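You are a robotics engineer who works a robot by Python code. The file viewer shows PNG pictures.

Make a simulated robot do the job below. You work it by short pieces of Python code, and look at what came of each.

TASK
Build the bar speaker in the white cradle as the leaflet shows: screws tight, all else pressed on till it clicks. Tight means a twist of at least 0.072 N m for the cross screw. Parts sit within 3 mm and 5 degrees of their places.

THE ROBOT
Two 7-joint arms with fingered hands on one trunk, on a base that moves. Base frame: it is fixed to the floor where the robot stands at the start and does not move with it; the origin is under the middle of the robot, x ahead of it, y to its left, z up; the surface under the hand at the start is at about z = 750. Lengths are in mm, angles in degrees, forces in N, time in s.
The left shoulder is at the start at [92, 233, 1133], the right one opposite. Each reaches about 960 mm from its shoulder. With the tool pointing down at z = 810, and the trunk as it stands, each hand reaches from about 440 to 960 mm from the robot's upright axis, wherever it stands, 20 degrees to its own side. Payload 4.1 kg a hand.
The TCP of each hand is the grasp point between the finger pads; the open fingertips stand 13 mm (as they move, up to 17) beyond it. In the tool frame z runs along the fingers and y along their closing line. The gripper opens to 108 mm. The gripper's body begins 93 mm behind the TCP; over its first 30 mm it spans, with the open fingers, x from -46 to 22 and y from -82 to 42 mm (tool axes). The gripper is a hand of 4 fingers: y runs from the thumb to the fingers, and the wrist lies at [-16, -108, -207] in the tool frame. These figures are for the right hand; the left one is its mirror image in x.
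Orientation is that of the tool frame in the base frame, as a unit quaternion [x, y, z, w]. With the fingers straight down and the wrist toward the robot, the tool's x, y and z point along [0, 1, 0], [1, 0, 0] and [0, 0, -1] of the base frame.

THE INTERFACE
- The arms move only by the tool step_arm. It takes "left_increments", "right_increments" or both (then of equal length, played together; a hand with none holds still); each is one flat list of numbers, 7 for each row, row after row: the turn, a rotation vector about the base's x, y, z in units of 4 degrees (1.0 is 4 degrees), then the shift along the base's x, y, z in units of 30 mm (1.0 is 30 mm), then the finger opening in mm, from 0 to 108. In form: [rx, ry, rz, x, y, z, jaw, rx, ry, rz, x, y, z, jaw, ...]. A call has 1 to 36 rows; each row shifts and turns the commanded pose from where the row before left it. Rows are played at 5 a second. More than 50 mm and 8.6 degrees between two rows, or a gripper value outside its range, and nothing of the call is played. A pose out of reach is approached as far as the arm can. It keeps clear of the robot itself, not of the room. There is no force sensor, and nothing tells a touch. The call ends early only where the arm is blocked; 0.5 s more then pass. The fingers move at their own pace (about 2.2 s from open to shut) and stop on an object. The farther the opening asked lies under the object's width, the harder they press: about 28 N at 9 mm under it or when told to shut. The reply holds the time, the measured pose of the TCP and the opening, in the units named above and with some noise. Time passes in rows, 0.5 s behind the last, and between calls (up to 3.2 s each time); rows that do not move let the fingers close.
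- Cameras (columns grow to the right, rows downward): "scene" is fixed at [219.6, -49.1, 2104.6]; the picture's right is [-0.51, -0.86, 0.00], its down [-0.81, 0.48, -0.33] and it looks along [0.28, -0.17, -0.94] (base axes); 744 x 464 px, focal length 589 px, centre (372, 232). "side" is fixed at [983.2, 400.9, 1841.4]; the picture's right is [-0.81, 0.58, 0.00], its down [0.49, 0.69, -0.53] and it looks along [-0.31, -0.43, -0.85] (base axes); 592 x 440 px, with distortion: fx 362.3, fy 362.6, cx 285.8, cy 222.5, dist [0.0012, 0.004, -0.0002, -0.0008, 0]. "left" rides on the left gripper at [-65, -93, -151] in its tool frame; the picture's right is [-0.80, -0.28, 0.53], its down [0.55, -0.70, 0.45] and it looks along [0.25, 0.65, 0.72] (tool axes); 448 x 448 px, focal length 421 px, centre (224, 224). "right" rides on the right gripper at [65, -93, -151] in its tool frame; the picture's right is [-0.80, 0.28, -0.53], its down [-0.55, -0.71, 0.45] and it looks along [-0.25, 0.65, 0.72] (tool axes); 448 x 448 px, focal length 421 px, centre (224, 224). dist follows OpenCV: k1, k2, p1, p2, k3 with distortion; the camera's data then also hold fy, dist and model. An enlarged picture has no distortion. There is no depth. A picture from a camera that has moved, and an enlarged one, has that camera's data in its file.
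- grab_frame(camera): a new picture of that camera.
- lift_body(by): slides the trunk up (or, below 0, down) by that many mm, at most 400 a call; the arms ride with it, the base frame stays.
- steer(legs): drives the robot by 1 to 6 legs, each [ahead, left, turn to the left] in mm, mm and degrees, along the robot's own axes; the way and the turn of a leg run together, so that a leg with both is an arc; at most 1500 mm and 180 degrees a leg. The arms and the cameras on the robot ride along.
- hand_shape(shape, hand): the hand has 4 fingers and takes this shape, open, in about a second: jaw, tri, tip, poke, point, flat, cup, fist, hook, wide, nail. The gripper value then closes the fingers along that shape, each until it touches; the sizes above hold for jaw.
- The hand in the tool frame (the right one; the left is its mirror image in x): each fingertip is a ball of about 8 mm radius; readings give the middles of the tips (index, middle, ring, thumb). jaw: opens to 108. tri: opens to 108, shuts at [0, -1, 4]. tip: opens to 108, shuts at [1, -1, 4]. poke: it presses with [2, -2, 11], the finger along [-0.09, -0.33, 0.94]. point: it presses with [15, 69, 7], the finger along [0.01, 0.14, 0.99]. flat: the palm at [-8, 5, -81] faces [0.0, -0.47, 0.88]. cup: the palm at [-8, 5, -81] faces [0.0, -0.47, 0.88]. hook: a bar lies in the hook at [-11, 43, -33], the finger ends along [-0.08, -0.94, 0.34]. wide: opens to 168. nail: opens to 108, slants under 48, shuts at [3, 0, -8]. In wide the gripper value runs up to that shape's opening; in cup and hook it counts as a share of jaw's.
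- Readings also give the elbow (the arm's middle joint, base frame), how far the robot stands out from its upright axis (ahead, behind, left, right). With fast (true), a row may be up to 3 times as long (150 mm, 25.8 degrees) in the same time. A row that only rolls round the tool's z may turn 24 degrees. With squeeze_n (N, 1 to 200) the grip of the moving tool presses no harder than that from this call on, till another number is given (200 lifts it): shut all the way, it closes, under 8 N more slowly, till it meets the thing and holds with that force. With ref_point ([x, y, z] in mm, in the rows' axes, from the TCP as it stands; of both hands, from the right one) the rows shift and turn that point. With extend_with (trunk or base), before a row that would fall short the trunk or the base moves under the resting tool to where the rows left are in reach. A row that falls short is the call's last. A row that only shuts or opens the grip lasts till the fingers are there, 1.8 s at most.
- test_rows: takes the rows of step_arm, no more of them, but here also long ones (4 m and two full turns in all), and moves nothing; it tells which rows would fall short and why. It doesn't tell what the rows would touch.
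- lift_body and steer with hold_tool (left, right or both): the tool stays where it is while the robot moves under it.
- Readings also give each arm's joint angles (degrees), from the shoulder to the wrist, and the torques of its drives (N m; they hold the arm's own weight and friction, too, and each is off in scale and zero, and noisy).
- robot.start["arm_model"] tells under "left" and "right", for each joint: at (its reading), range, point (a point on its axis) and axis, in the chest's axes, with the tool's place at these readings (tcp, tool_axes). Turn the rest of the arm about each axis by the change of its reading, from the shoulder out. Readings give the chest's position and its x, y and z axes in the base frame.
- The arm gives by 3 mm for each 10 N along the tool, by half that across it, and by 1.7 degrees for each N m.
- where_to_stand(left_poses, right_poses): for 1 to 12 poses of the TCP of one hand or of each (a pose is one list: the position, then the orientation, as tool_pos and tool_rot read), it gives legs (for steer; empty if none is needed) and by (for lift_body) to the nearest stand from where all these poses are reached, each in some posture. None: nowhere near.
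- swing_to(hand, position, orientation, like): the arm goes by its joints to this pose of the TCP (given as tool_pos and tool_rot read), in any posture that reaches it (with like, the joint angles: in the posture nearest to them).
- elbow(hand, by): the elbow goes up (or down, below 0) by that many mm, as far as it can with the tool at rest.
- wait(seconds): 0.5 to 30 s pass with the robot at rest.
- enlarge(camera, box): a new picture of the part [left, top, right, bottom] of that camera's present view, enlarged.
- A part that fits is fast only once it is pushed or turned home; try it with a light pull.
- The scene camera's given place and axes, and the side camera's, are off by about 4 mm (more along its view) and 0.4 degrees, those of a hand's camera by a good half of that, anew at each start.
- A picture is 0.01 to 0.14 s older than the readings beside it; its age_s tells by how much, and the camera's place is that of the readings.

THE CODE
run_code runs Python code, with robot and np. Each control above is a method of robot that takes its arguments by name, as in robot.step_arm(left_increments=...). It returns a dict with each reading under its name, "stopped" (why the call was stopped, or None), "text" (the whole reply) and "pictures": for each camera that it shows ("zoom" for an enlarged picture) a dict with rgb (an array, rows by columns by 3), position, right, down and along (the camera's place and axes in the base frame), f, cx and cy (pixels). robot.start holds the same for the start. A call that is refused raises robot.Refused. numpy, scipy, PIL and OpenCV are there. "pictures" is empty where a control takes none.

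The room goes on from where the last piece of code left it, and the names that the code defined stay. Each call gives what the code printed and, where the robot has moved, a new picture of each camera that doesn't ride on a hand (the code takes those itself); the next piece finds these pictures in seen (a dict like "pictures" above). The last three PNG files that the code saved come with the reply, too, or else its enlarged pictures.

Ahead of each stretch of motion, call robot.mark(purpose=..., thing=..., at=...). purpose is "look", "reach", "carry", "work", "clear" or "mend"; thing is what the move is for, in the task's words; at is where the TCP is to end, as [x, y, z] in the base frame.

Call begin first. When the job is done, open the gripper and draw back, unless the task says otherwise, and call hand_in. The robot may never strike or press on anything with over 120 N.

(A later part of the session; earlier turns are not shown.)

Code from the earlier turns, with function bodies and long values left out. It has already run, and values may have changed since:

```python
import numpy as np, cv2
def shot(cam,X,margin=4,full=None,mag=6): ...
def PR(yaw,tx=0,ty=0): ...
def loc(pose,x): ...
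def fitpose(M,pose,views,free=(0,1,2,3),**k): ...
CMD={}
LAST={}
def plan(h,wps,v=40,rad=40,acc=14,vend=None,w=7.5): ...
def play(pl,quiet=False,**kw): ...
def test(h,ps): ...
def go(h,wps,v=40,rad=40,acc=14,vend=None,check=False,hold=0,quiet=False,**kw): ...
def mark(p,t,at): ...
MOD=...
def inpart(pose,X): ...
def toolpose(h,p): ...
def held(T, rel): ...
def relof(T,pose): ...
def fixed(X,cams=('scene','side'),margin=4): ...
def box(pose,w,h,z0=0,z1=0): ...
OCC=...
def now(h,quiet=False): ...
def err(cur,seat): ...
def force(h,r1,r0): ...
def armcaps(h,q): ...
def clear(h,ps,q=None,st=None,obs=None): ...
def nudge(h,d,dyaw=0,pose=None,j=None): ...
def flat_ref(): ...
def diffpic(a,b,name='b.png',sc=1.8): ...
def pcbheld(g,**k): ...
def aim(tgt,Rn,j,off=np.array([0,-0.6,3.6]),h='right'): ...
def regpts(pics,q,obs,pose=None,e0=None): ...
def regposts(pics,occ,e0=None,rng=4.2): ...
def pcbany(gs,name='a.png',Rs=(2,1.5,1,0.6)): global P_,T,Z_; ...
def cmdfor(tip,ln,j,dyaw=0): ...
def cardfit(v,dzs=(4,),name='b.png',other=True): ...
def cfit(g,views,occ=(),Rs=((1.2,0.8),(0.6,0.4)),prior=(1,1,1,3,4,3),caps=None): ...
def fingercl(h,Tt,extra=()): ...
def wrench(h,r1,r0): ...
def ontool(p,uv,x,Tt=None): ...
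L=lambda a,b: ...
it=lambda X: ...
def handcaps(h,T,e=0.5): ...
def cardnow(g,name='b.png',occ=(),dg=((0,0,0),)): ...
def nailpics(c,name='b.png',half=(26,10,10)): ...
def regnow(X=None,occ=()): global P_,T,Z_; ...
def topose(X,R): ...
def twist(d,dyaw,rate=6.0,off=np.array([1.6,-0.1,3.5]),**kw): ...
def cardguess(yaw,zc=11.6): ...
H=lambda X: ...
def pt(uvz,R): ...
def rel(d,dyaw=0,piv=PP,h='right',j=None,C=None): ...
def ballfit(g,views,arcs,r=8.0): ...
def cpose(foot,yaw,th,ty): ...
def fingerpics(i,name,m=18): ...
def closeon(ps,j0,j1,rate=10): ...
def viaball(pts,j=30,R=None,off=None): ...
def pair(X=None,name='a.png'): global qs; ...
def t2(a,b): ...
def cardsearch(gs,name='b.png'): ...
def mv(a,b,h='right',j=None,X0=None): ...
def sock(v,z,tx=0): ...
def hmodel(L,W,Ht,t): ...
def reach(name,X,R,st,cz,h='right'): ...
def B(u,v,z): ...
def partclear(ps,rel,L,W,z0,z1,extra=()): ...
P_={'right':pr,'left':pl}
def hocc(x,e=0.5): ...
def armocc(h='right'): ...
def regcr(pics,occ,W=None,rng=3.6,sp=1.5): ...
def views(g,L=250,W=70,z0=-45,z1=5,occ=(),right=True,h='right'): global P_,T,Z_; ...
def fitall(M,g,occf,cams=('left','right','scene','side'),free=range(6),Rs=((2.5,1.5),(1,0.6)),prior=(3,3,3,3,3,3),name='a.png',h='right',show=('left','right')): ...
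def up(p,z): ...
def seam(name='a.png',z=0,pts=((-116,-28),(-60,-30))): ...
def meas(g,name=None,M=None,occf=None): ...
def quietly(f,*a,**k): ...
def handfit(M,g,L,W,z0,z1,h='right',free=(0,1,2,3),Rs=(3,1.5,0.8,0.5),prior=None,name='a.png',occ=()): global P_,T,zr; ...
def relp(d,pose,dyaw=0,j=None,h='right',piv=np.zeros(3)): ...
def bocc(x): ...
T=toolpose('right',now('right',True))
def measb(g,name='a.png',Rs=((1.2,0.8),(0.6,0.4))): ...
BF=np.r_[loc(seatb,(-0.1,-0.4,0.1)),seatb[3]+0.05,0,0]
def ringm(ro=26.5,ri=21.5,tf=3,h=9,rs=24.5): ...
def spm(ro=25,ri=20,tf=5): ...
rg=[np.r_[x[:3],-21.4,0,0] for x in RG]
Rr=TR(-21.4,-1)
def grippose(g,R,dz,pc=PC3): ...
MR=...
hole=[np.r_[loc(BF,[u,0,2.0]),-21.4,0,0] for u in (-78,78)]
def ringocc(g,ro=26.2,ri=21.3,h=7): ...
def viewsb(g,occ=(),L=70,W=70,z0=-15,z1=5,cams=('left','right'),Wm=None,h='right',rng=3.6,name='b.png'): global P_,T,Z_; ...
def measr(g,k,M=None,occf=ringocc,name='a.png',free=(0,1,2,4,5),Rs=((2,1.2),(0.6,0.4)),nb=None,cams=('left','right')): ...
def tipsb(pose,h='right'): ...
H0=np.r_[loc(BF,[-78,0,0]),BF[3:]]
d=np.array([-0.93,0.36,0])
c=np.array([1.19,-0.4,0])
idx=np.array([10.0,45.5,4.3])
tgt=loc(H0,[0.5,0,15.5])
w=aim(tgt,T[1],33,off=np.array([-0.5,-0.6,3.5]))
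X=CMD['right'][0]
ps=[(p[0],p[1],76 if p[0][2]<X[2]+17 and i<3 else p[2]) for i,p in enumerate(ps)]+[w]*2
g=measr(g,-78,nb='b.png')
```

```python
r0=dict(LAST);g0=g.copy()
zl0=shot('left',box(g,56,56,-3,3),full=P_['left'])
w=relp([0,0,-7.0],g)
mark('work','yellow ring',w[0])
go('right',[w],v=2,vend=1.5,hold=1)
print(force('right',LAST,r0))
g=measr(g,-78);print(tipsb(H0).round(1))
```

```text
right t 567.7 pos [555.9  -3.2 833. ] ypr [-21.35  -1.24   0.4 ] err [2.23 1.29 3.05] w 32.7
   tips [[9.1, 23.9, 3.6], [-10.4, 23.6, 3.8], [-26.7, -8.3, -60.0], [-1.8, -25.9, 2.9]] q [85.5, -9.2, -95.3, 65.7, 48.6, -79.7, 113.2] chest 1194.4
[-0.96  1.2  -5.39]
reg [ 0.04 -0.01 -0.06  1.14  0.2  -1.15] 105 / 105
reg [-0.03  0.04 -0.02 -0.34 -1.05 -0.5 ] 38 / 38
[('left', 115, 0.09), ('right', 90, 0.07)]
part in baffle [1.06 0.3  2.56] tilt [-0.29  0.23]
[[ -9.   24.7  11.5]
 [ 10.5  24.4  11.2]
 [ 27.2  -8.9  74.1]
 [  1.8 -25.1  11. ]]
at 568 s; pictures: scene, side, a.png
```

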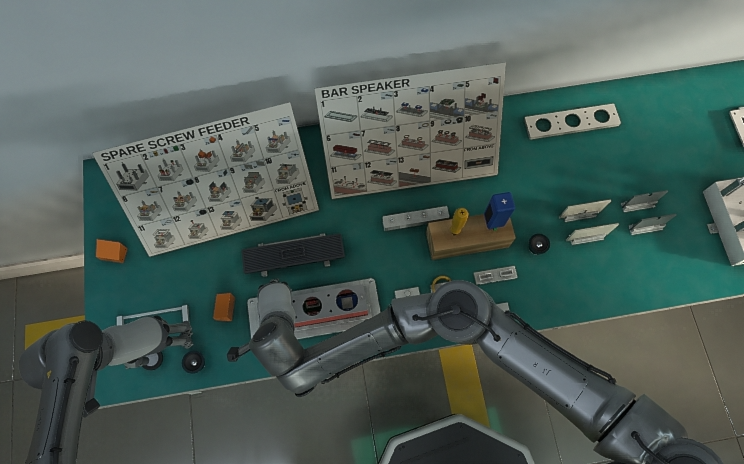

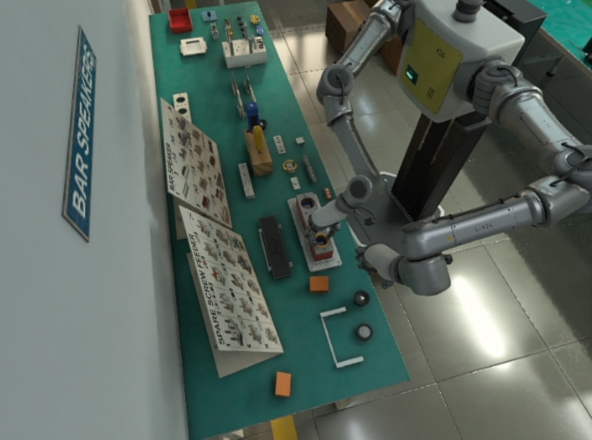

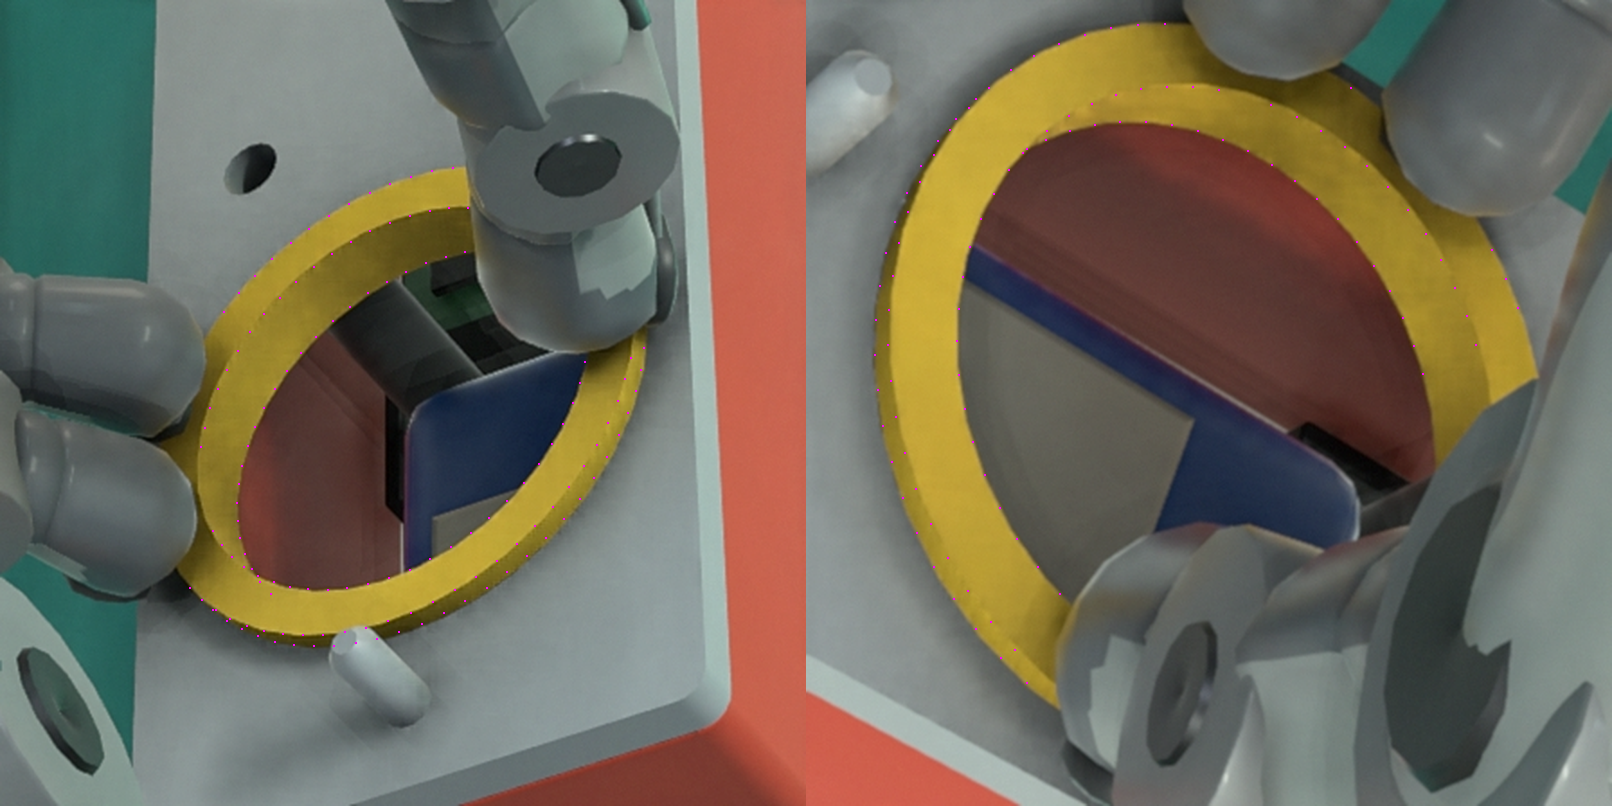

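```python
w=relp([0,0,-4.5],g)
mark('work','yellow ring',w[0])
go('right',[w],v=2,vend=1.5,hold=1)
print(force('right',LAST,r0))
g=measr(g,-78);print(tipsb(H0).round(1))
```

```text
right t 568.7 pos [555.5  -2.8 831.3] ypr [-21.35  -1.43   0.27] err [1.83 1.69 5.85] w 34.1
   tips [[9.1, 23.9, 3.6], [-9.0, 22.8, 2.4], [-26.7, -8.3, -60.0], [-1.8, -25.9, 2.9]] q [85.3, -9.5, -95.4, 65.2, 48.4, -79.7, 113.1] chest 1192.5
[ -1.27   2.4  -13.61]
reg [ 0.05 -0.02 -0.08  1.41 -0.27 -0.72] 98 / 98
reg [ 0.04 -0.02 -0.07  0.12 -0.29  0.02] 33 / 33
[('left', 115, 0.08), ('right', 88, 0.06)]
part in baffle [1.03 0.27 2.51] tilt [-0.28  0.21]
[[ -8.7  25.   10.6]
 [  9.4  23.8  11.7]
 [ 27.3  -8.9  73.2]
 [  2.  -24.8  10. ]]
at 569 s; pictures: scene, side, a.png
```

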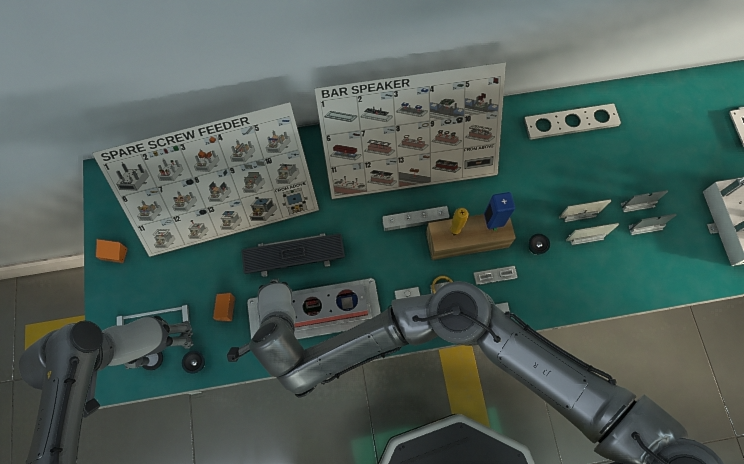

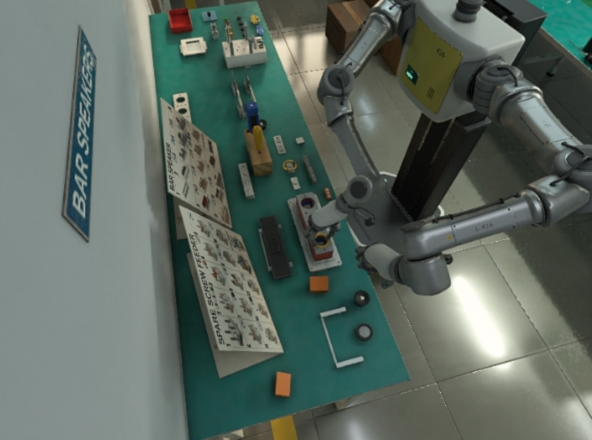

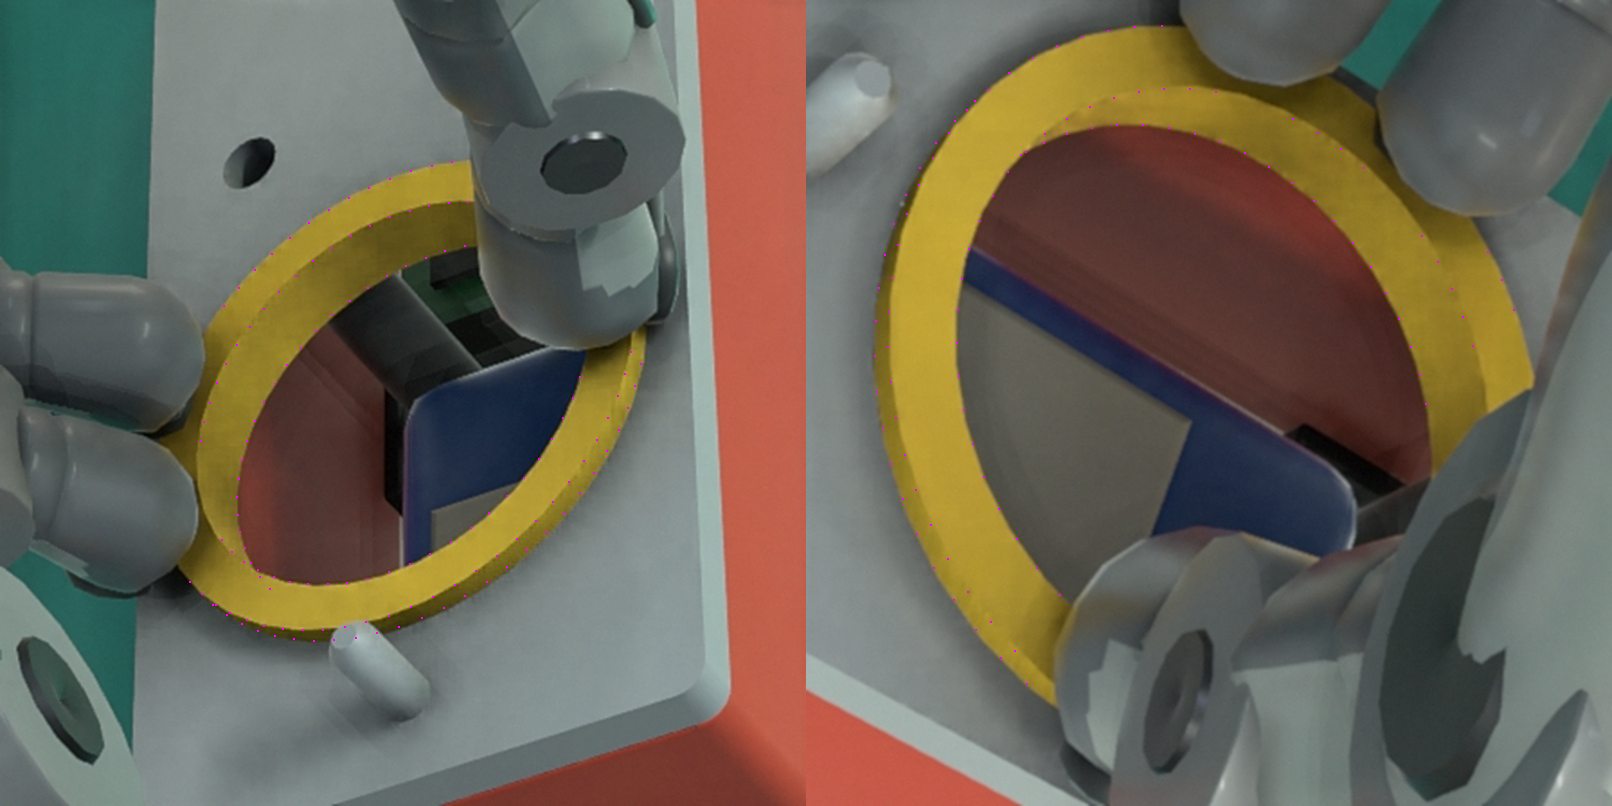

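```python
RG1=g.copy()
X=CMD['right'][0]
Xh=grippose(rg[1],Rr,11)+PR(-21.4)@[1.2,-2.8,0]
ps=plan('right',[(X+[0,0,32],None,36),(B(45,525,858),Rr,62),(Xh+[0,0,45],Rr,62),(Xh,Rr,62)],v=40,rad=35,vend=4)
tx=test('right',ps);print(tx,len(ps));clear('right',ps)
if tx.startswith('every row'):
    mark('reach','yellow ring',Xh);play({'right':ps})
    g=handfit(MR,rg[1],60,60,-10,5,free=(0,1,2))
    fx=fixed(box(BF,245,66,-8,8))
    for v_,nm in zip(fx,('scene','side')):
        OCC[:]=ringocc(RG1);b=fitpose(MOD['baffle'],BF,[v_],(0,1,3),Rs=(1.5,0.8,0.5),verbose=False);OCC[:]=[]
        for dz in (2,3):
            x=fitpose(MR,np.r_[RG1[:2],BF[2]+dz,RG1[3],0,0],[v_],(0,1),Rs=(1.5,0.8,0.5),verbose=False);print(nm,dz,err(b,BF).round(2),inpart(b,x[:3]).round(2))
```

```text
every row is in reach
right fingertips at the last pose, as now bent (base frame): [[446.0, -360.0, 778.0], [438.0, -376.0, 779.0], [401.0, -382.0, 841.0], [396.0, -352.0, 778.0]] 15
clear {'yellow': (60, 5, 12), 'blue': (100, 5, 14), 'leaf1': (208, 5, 0), 'leaf2': (226, 5, 14)} q [ 58.  44. -94. 122.  18. -86. 113.] err 0.0 margin 22 elbow [ 199. -646. 1064.]
right t 572.0 pos [ 420.3 -359.7  781.8] ypr [-21.35  -0.99   0.43] err [2.03 0.26 1.74] w 60.5
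   tips [[8.5, 38.3, 4.3], [-8.7, 37.5, 5.7], [-26.7, -8.3, -60.0], [-3.9, -38.4, 3.6]] q [70.0, 44.2, -107.6, 123.1, 20.4, -80.5, 124.7] chest 1192.7
[ 420.27 -359.04  765.47  -21.4     0.      0.  ] inliers [(139, 260, 0.08)]
moved [-1.88 -0.84  0.03  0.    0.    0.  ]
tips in part [[-9.0, 37.3, 11.6], [8.1, 36.6, 10.0], [26.7, -10.5, 74.7], [3.5, -39.3, 10.6]]
scene 2 [ 0.22 -0.01  0.   -0.33  0.    0.  ] [-76.89   0.7    2.  ]
scene 3 [ 0.22 -0.01  0.   -0.33  0.    0.  ] [-76.77   0.47   3.  ]
side 2 [ 0.14  0.33  0.   -0.34  0.    0.  ] [-76.66   0.46   2.  ]
side 3 [ 0.14  0.33  0.   -0.34  0.    0.  ] [-77.19   0.71   3.  ]
at 572 s; pictures: scene, side, a.png
```

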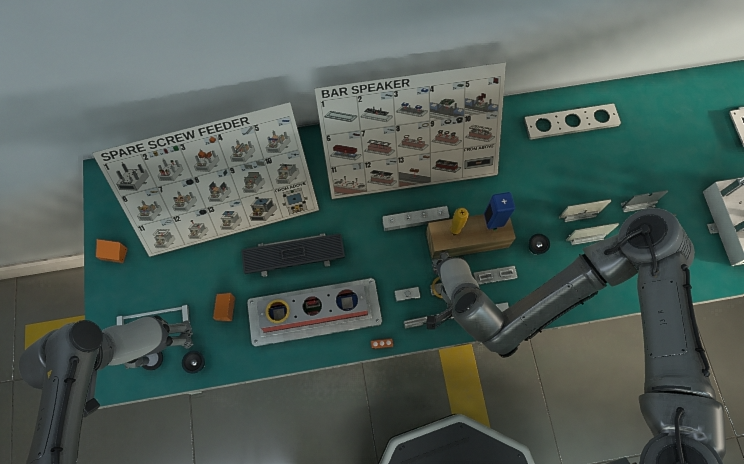

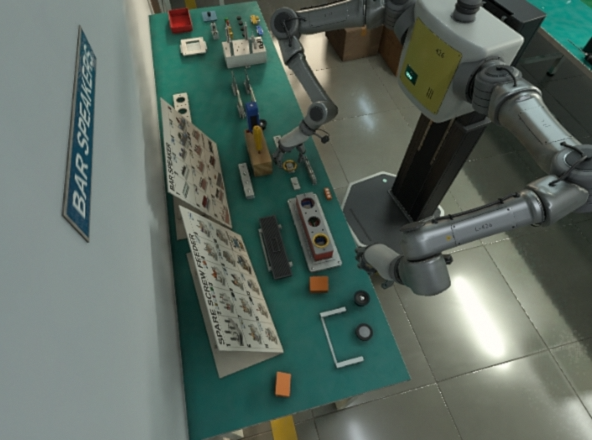

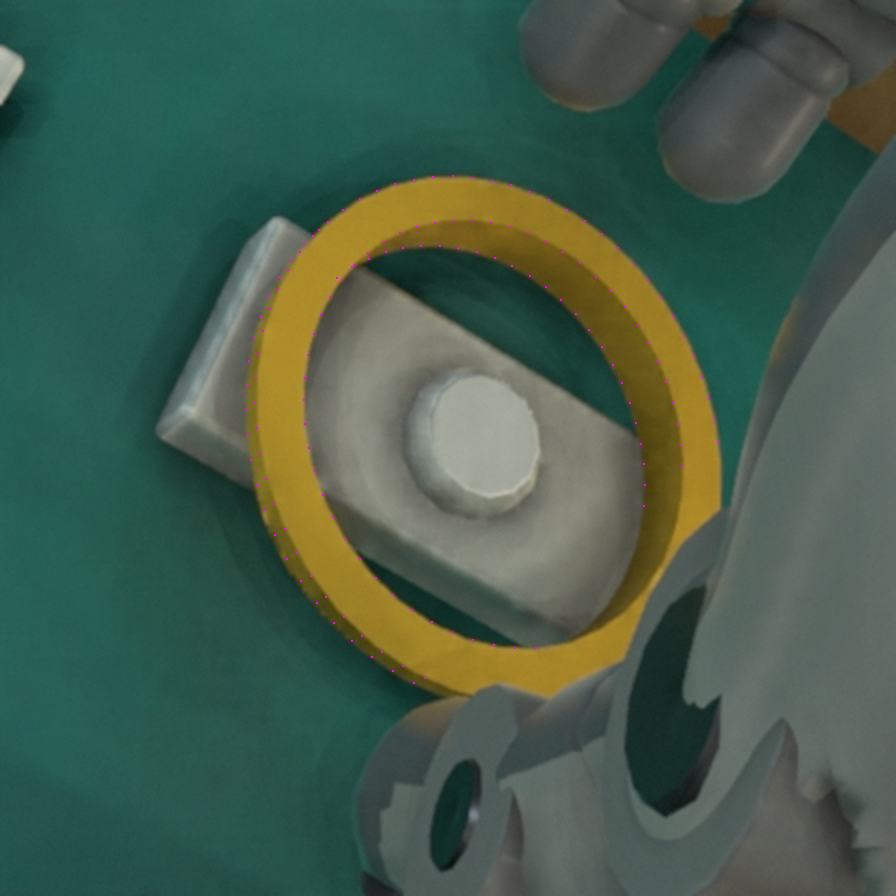

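```python
w=relp([0.3,-0.2,-11.6],g)
mark('reach','yellow ring',w[0])
go('right',[w],v=7,vend=3)
g=handfit(MR,g,60,60,-10,5,free=(0,1,2),Rs=(1.5,0.8,0.5),name=None)
tz=tipsb(g)[[0,1,3],2].mean();print(tz)
if -2.2<tz<0.3:
    play({'right':[(w[0],w[1],30)]*3},squeeze_n=2.5)
    g1=handfit(MR,g,60,60,-10,5,free=(0,1,2,4,5),Rs=(1.5,0.8,0.5))
```

```text
right t 573.0 pos [ 419.9 -360.2  769. ] ypr [-21.19  -1.09   0.37] err [ 1.92 -0.04  0.54] w 60.5
   tips [[8.5, 38.3, 4.3], [-8.7, 37.5, 5.7], [-26.7, -8.3, -60.0], [-3.9, -38.4, 3.6]] q [68.7, 43.7, -107.9, 121.7, 19.1, -80.0, 124.8] chest 1192.6
[ 420.86 -361.07  765.18  -21.4     0.      0.  ] inliers [(129, 260, 0.1)]
moved [ 1.67  1.29 -0.3   0.    0.    0.  ]
tips in part [[-8.3, 37.0, -0.1], [8.9, 36.2, -1.6], [27.4, -10.8, 63.1], [4.1, -39.7, -0.9]]
-0.8677440858681393
right t 574.2 pos [ 419.8 -360.2  769. ] ypr [-21.19  -1.09   0.37] err [ 1.82 -0.04  0.54] w 46.1
   tips [[9.2, 31.0, 5.0], [-8.5, 31.3, 5.0], [-27.6, -7.4, -62.9], [-2.6, -32.4, 3.1]] q [68.7, 43.7, -107.9, 121.7, 19.1, -80.0, 124.9] chest 1192.6
[ 419.98 -359.65  766.44  -21.4    -1.03   -0.09] inliers [(104, 260, 0.08)]
moved [-1.   -1.34  1.26  0.   -1.03 -0.09]
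tips in part [[-8.0, 31.1, -1.6], [9.7, 31.4, -1.7], [29.4, -9.8, 64.5], [3.8, -32.3, -2.2]]
at 574 s; pictures: scene, side, a.png
```

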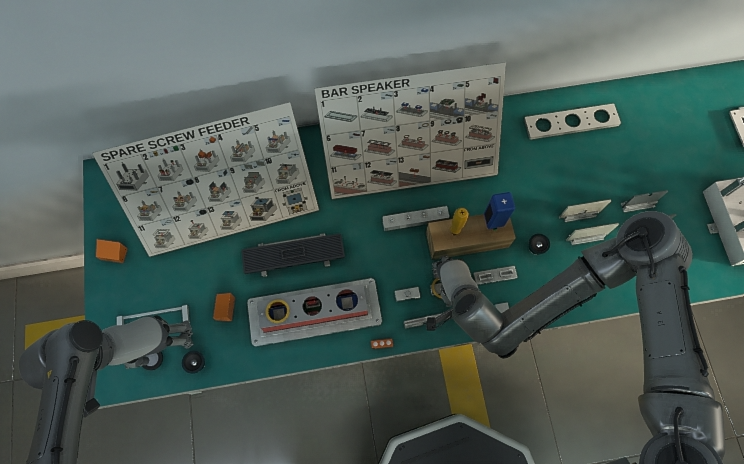

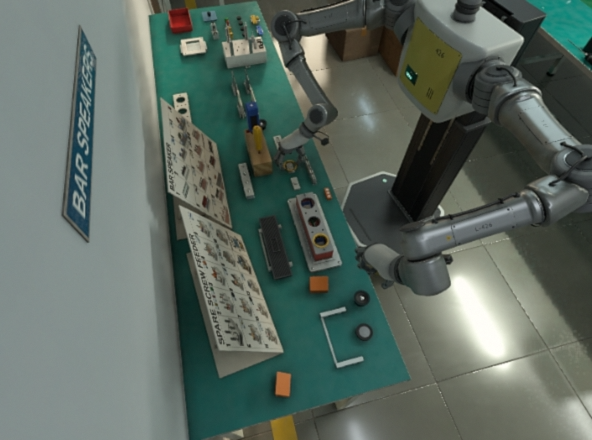

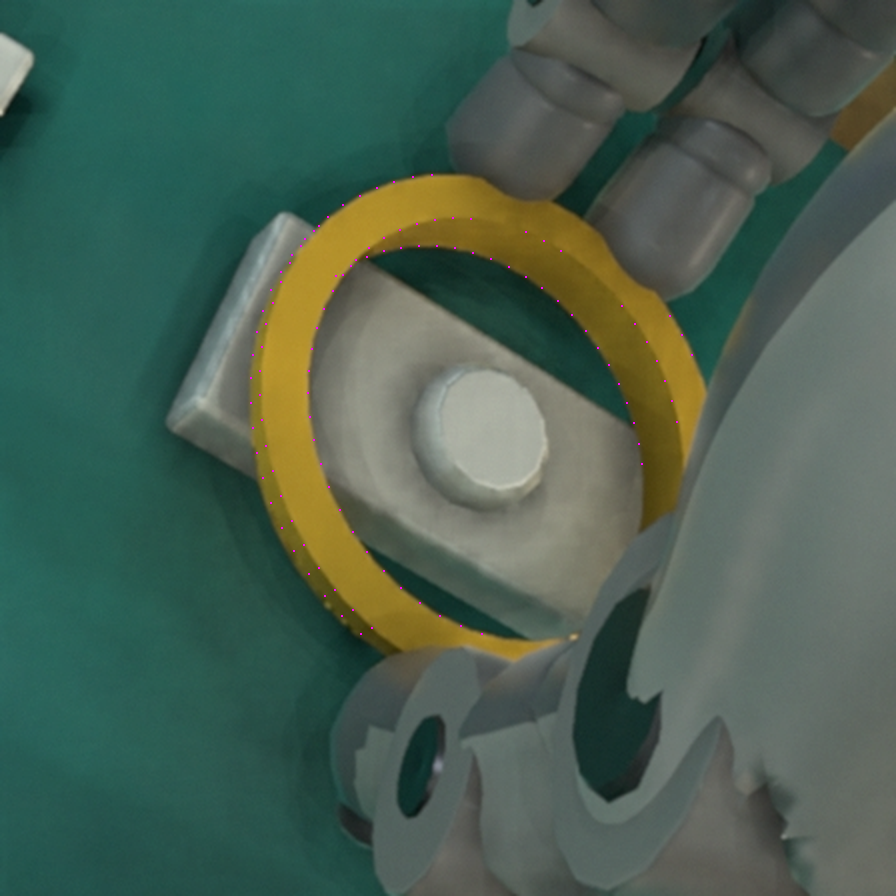

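```python
relr=relof(T,g1)
tg=up(hole[1],10.2)
w=mv(np.r_[g1[:4],0,0],tg)
X=CMD['right'][0]
ps=plan('right',[(X+[0,0,25],None,None),(np.r_[X[:2]+0.3*(w[0]-X)[:2],w[0][2]+24],w[1],None),(w[0]+[0,0,22],w[1],None),w],v=40,rad=30,vend=3)
tx=test('right',ps);print(tx,len(ps))
if tx.startswith('every row'):
    mark('carry','yellow ring',w[0]);play({'right':ps});r0=dict(LAST)
    g=quietly(handfit,MR,held(toolpose('right',now('right',True)),relr),60,60,-10,5,free=(0,1,2,4,5),Rs=(2,1.2,0.8,0.5),name=None)
    g=measr(g,78,nb='b.png');print(tipsb(g).round(1))
```

```text
every row is in reach
right fingertips at the last pose, as now bent (base frame): [[531.0, -151.0, 829.0], [524.0, -168.0, 829.0], [481.0, -171.0, 896.0], [468.0, -140.0, 830.0]] 11
right t 576.8 pos [ 499.2 -150.2  834. ] ypr [-21.19  -1.09   0.37] err [ 2.19 -0.93  1.61] w 47.0
   tips [[8.3, 30.4, 3.9], [-8.8, 30.9, 4.5], [-26.7, -7.3, -64.0], [-2.6, -32.4, 3.1]] q [81.1, 15.2, -97.6, 101.7, 40.8, -87.0, 123.1] chest 1192.4
reg [ 0.05  0.01  0.16 -0.32 -0.63 -1.34] 248 / 252
reg [-0.08  0.05  0.15  0.75 -0.09  0.36] 103 / 103
[('left', 118, 0.1), ('right', 79, 0.08)]
part in baffle [-0.31  0.6  11.54] tilt [-0.01  0.75]
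[[ -7.6  30.3  -0.6]
 [  9.5  30.8  -1. ]
 [ 27.   -8.6  66.9]
 [  3.6 -32.5  -0.9]]
at 577 s; pictures: scene, side, b.png, a.png
```

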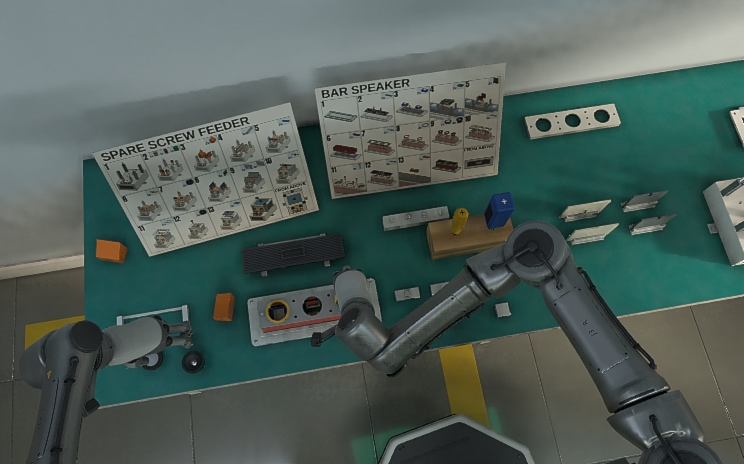

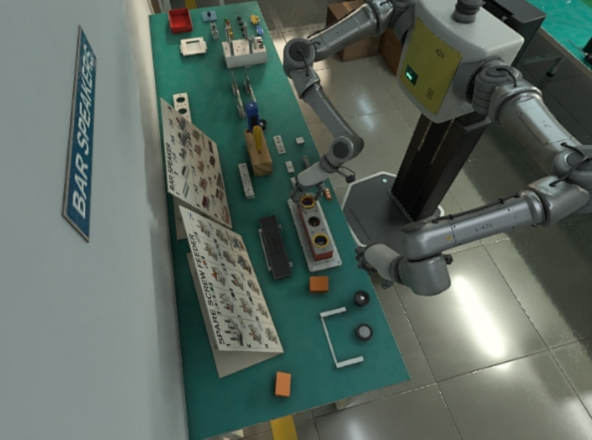

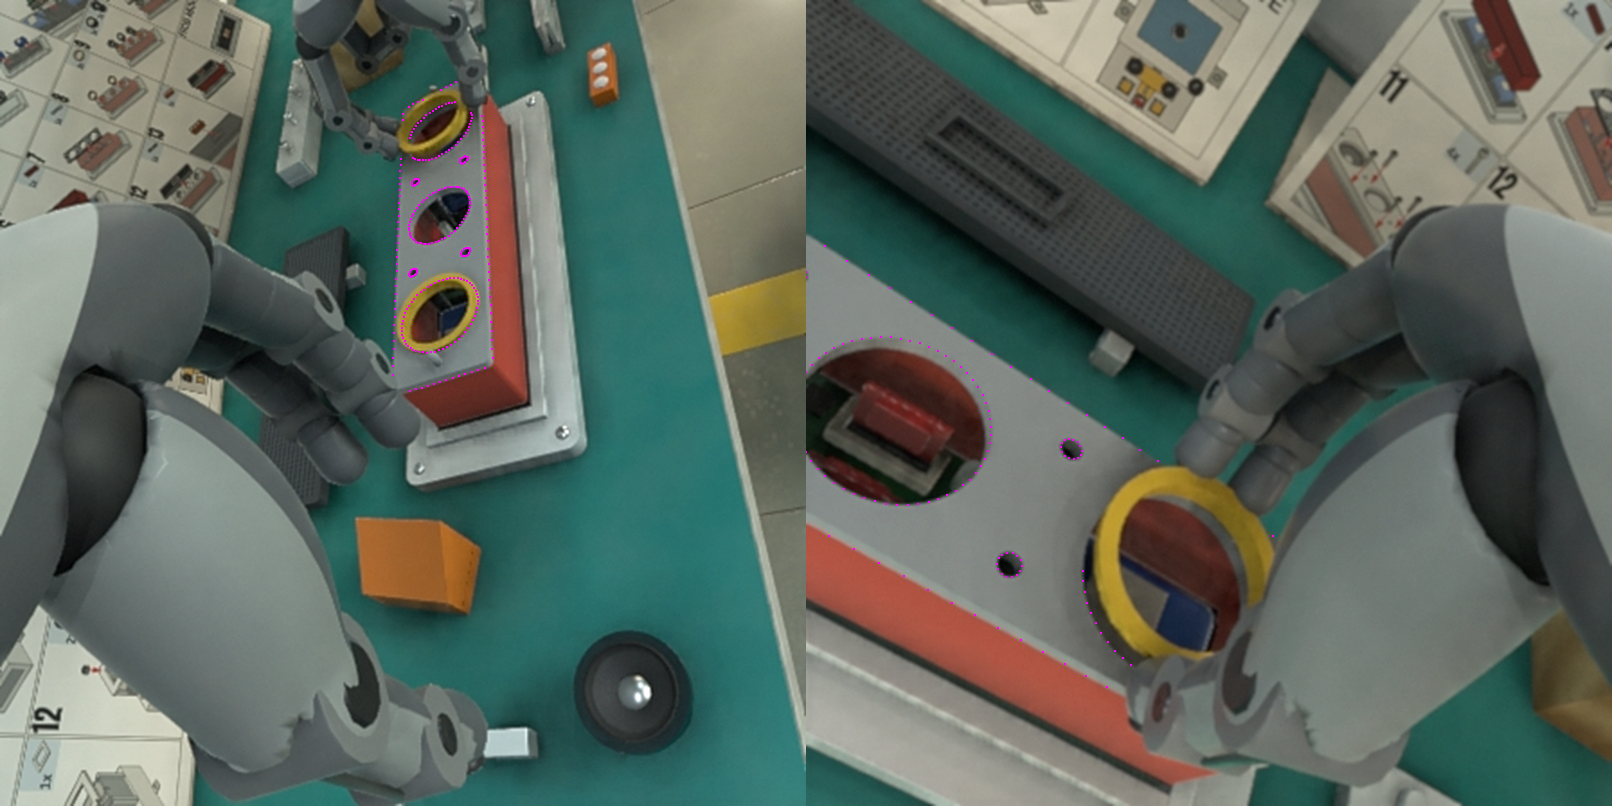

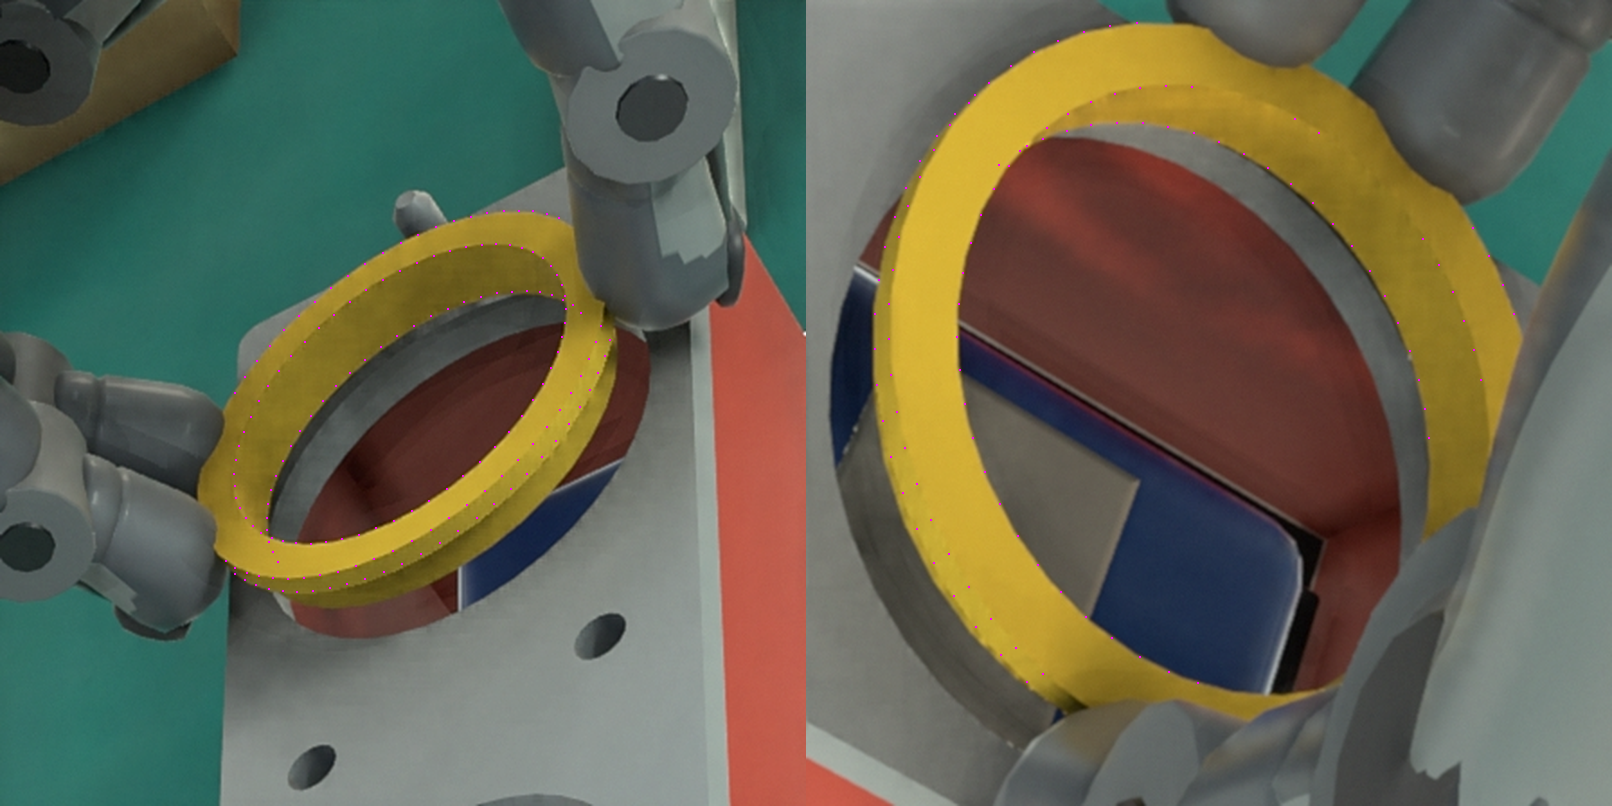

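```python
w=relp([-0.3,-0.6,-2.6],g)
mark('carry','yellow ring',w[0])
go('right',[w],v=2,vend=1.5,quiet=True)
print(force('right',LAST,r0))
g=measr(g+np.r_[PR(g[3])@[-0.3,-0.6,-2.2],0,0,0],78,name=None)
e=inpart(BF,g[:3])-[78,0,0]
if abs(e[0]+0.4)<0.7 and abs(e[1])<0.6:
    mark('clear','yellow ring',w[0])
    play({'right':[(w[0],w[1],56)]*2})
    g=measr(hole[1],78)
```

```text
[ 1.23 -1.59  2.33]
reg [ 0.03  0.01  0.17 -0.39 -0.47 -1.31] 230 / 233
reg [-0.08  0.01  0.11 -0.55 -0.41 -0.49] 95 / 95
[('left', 127, 0.09), ('right', 80, 0.07)]
part in baffle [-0.28 -0.63  9.67] tilt [-0.03  0.66]
at 578 s; pictures: scene, side, 3871_zoom.png, 3872_zoom.png, 3873_zoom.png
```

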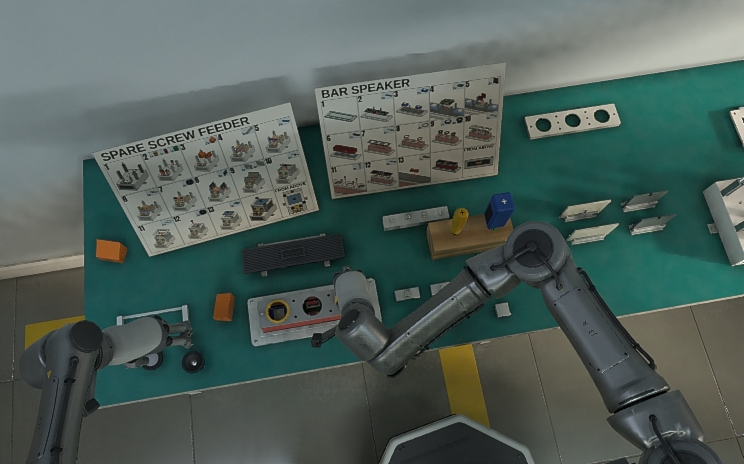

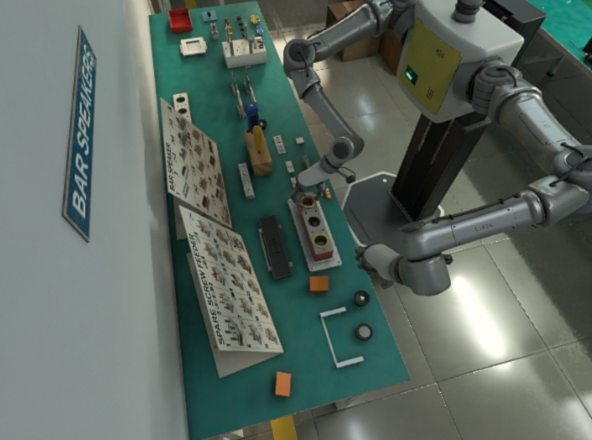

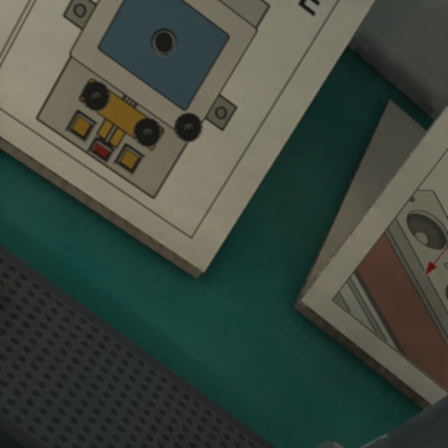

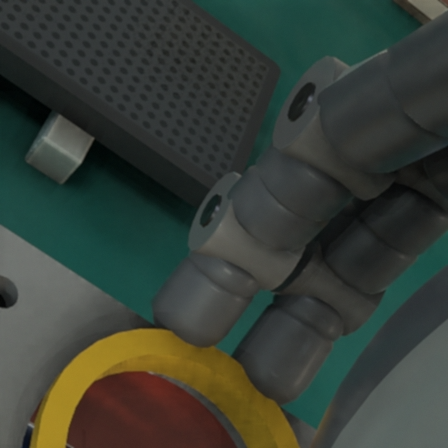

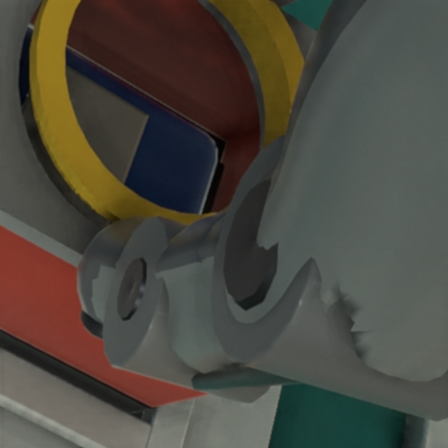

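```python
w=relp([0,0.5,-0.5],g)
mark('clear','yellow ring',w[0])
play({'right':[w,w,(w[0],w[1],56),(w[0],w[1],56)]})
g=measr(hole[1],78)
```

```text
right t 579.3 pos [ 500.1 -149.4  830.2] ypr [-21.19  -1.09   0.37] err [ 3.07 -0.45  0.91] w 55.8
   tips [[8.9, 35.0, 4.5], [-8.8, 35.9, 4.6], [-27.0, -8.5, -60.0], [-3.6, -37.1, 2.9]] q [80.9, 15.1, -97.7, 101.6, 40.5, -87.0, 123.2] chest 1192.4
reg [ 0.05 -0.01  0.19 -0.51 -0.5  -1.27] 217 / 223
reg [-0.14  0.03  0.2  -1.06 -0.33 -0.85] 100 / 101
[('left', 168, 0.08), ('right', 124, 0.06)]
part in baffle [-0.11  0.14  2.52] tilt [-0.3   0.03]
at 579 s; pictures: scene, side, a.png
```

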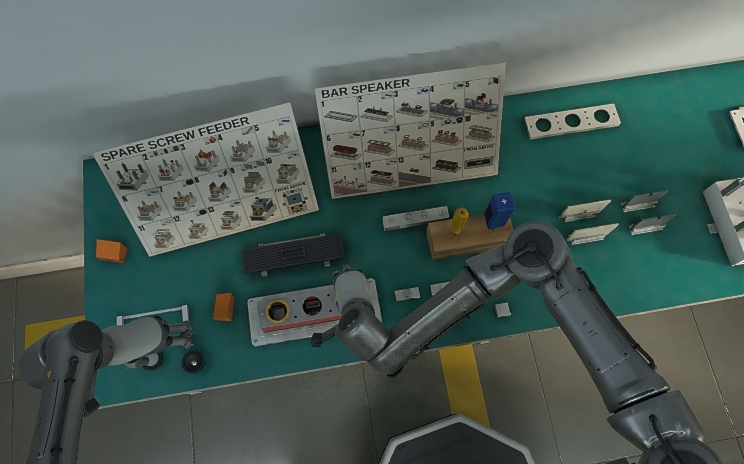

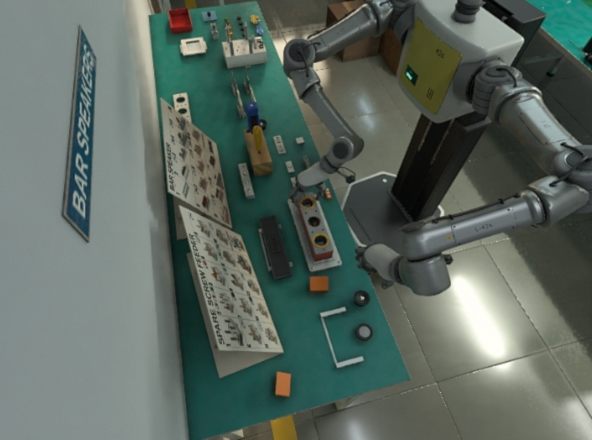

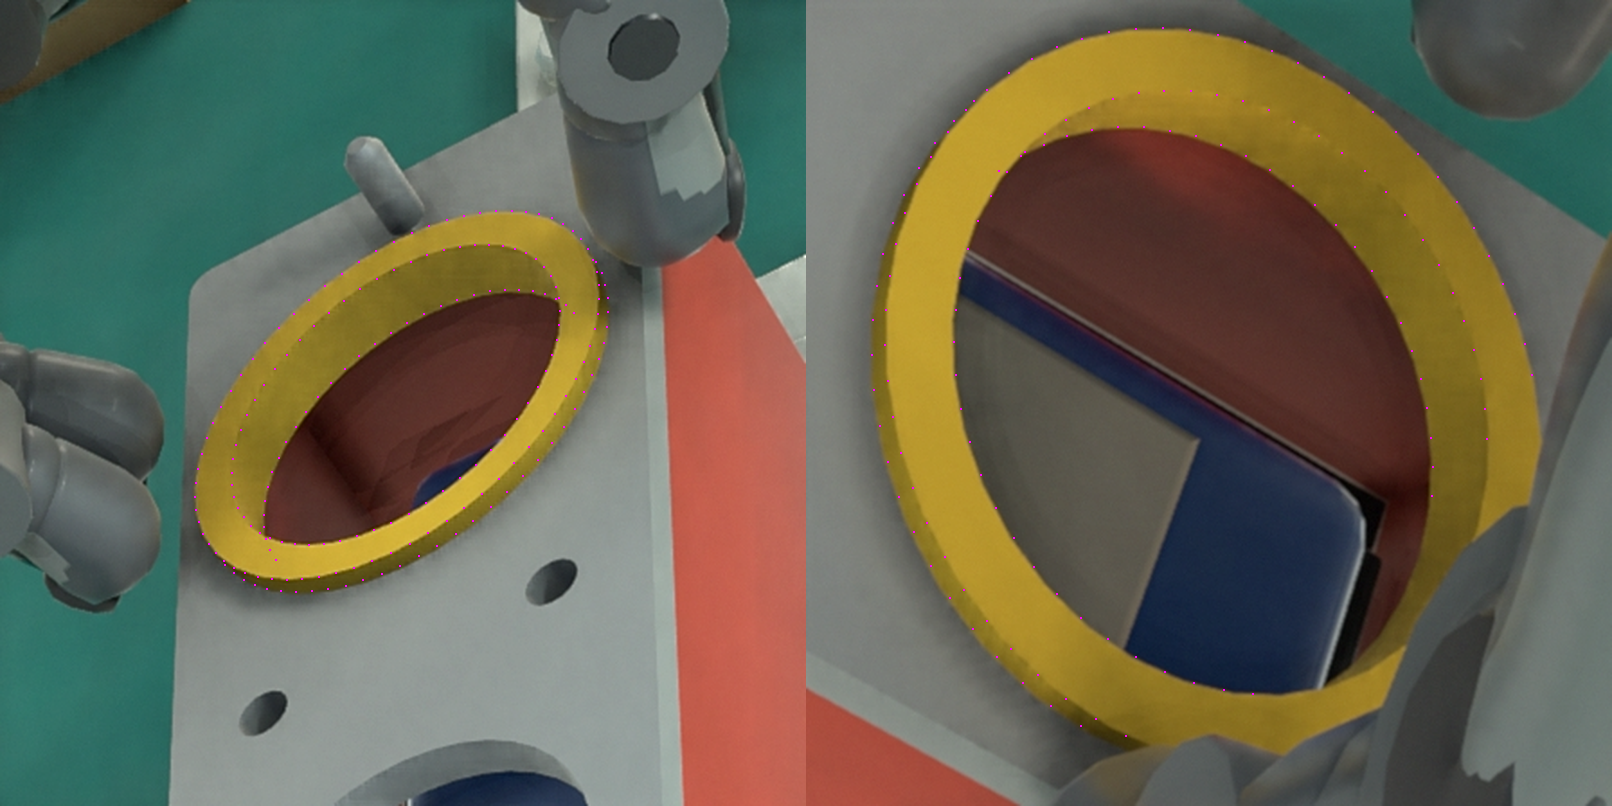

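```python
H1=np.r_[loc(BF,[78,0,0]),BF[3:]]
print(tipsb(H1).round(1))
g0=g.copy()
w=aim(loc(H1,[0,0,14.5]),T[1],31,off=np.array([-0.5,-0.6,3.5]));X=CMD['right'][0]
ps=[(w[0]+[0,0,1],w[1],56),(w[0]+[0,0,1],w[1],46),(w[0]+[0,0,1],w[1],36),w,w]
mark('work','yellow ring',w[0]-[0,0,4])
r0=dict(LAST)
ps+=[(w[0]-[0,0,d],w[1],31) for d in (3,5.5,8,10,12,14,14)]
play({'right':ps})
print(force('right',LAST,r0))
g=measr(g,78);print(tipsb(H1).round(1))
```

```text
[[ -8.4  34.9   8.5]
 [  9.3  35.8   8.4]
 [ 27.7  -9.8  72. ]
 [  4.1 -37.2   8.7]]
right t 583.1 pos [ 499.9 -146.4  833.7] ypr [-21.29  -0.52   0.76] err [ 1.86  1.91 12.72] w 32.4
   tips [[9.6, 23.2, 4.1], [-8.4, 22.6, 4.5], [-27.0, -8.5, -60.0], [-1.4, -21.7, 2.9]] q [80.5, 15.1, -96.9, 100.9, 40.8, -86.5, 122.3] chest 1192.5
[ -2.73   4.49 -27.71]
reg [ 0.04  0.05  0.16 -1.13  0.05 -1.96] 205 / 207
reg [-0.09  0.05  0.17  0.42 -0.41 -1.21] 96 / 99
[('left', 109, 0.08), ('right', 84, 0.04)]
part in baffle [-0.23 -0.02  2.61] tilt [-0.19 -0.02]
[[-10.8  23.9  10.5]
 [  7.2  23.3   9.9]
 [ 26.5  -8.5  73.8]
 [  0.3 -21.   11.1]]
at 583 s; pictures: scene, side, a.png
```

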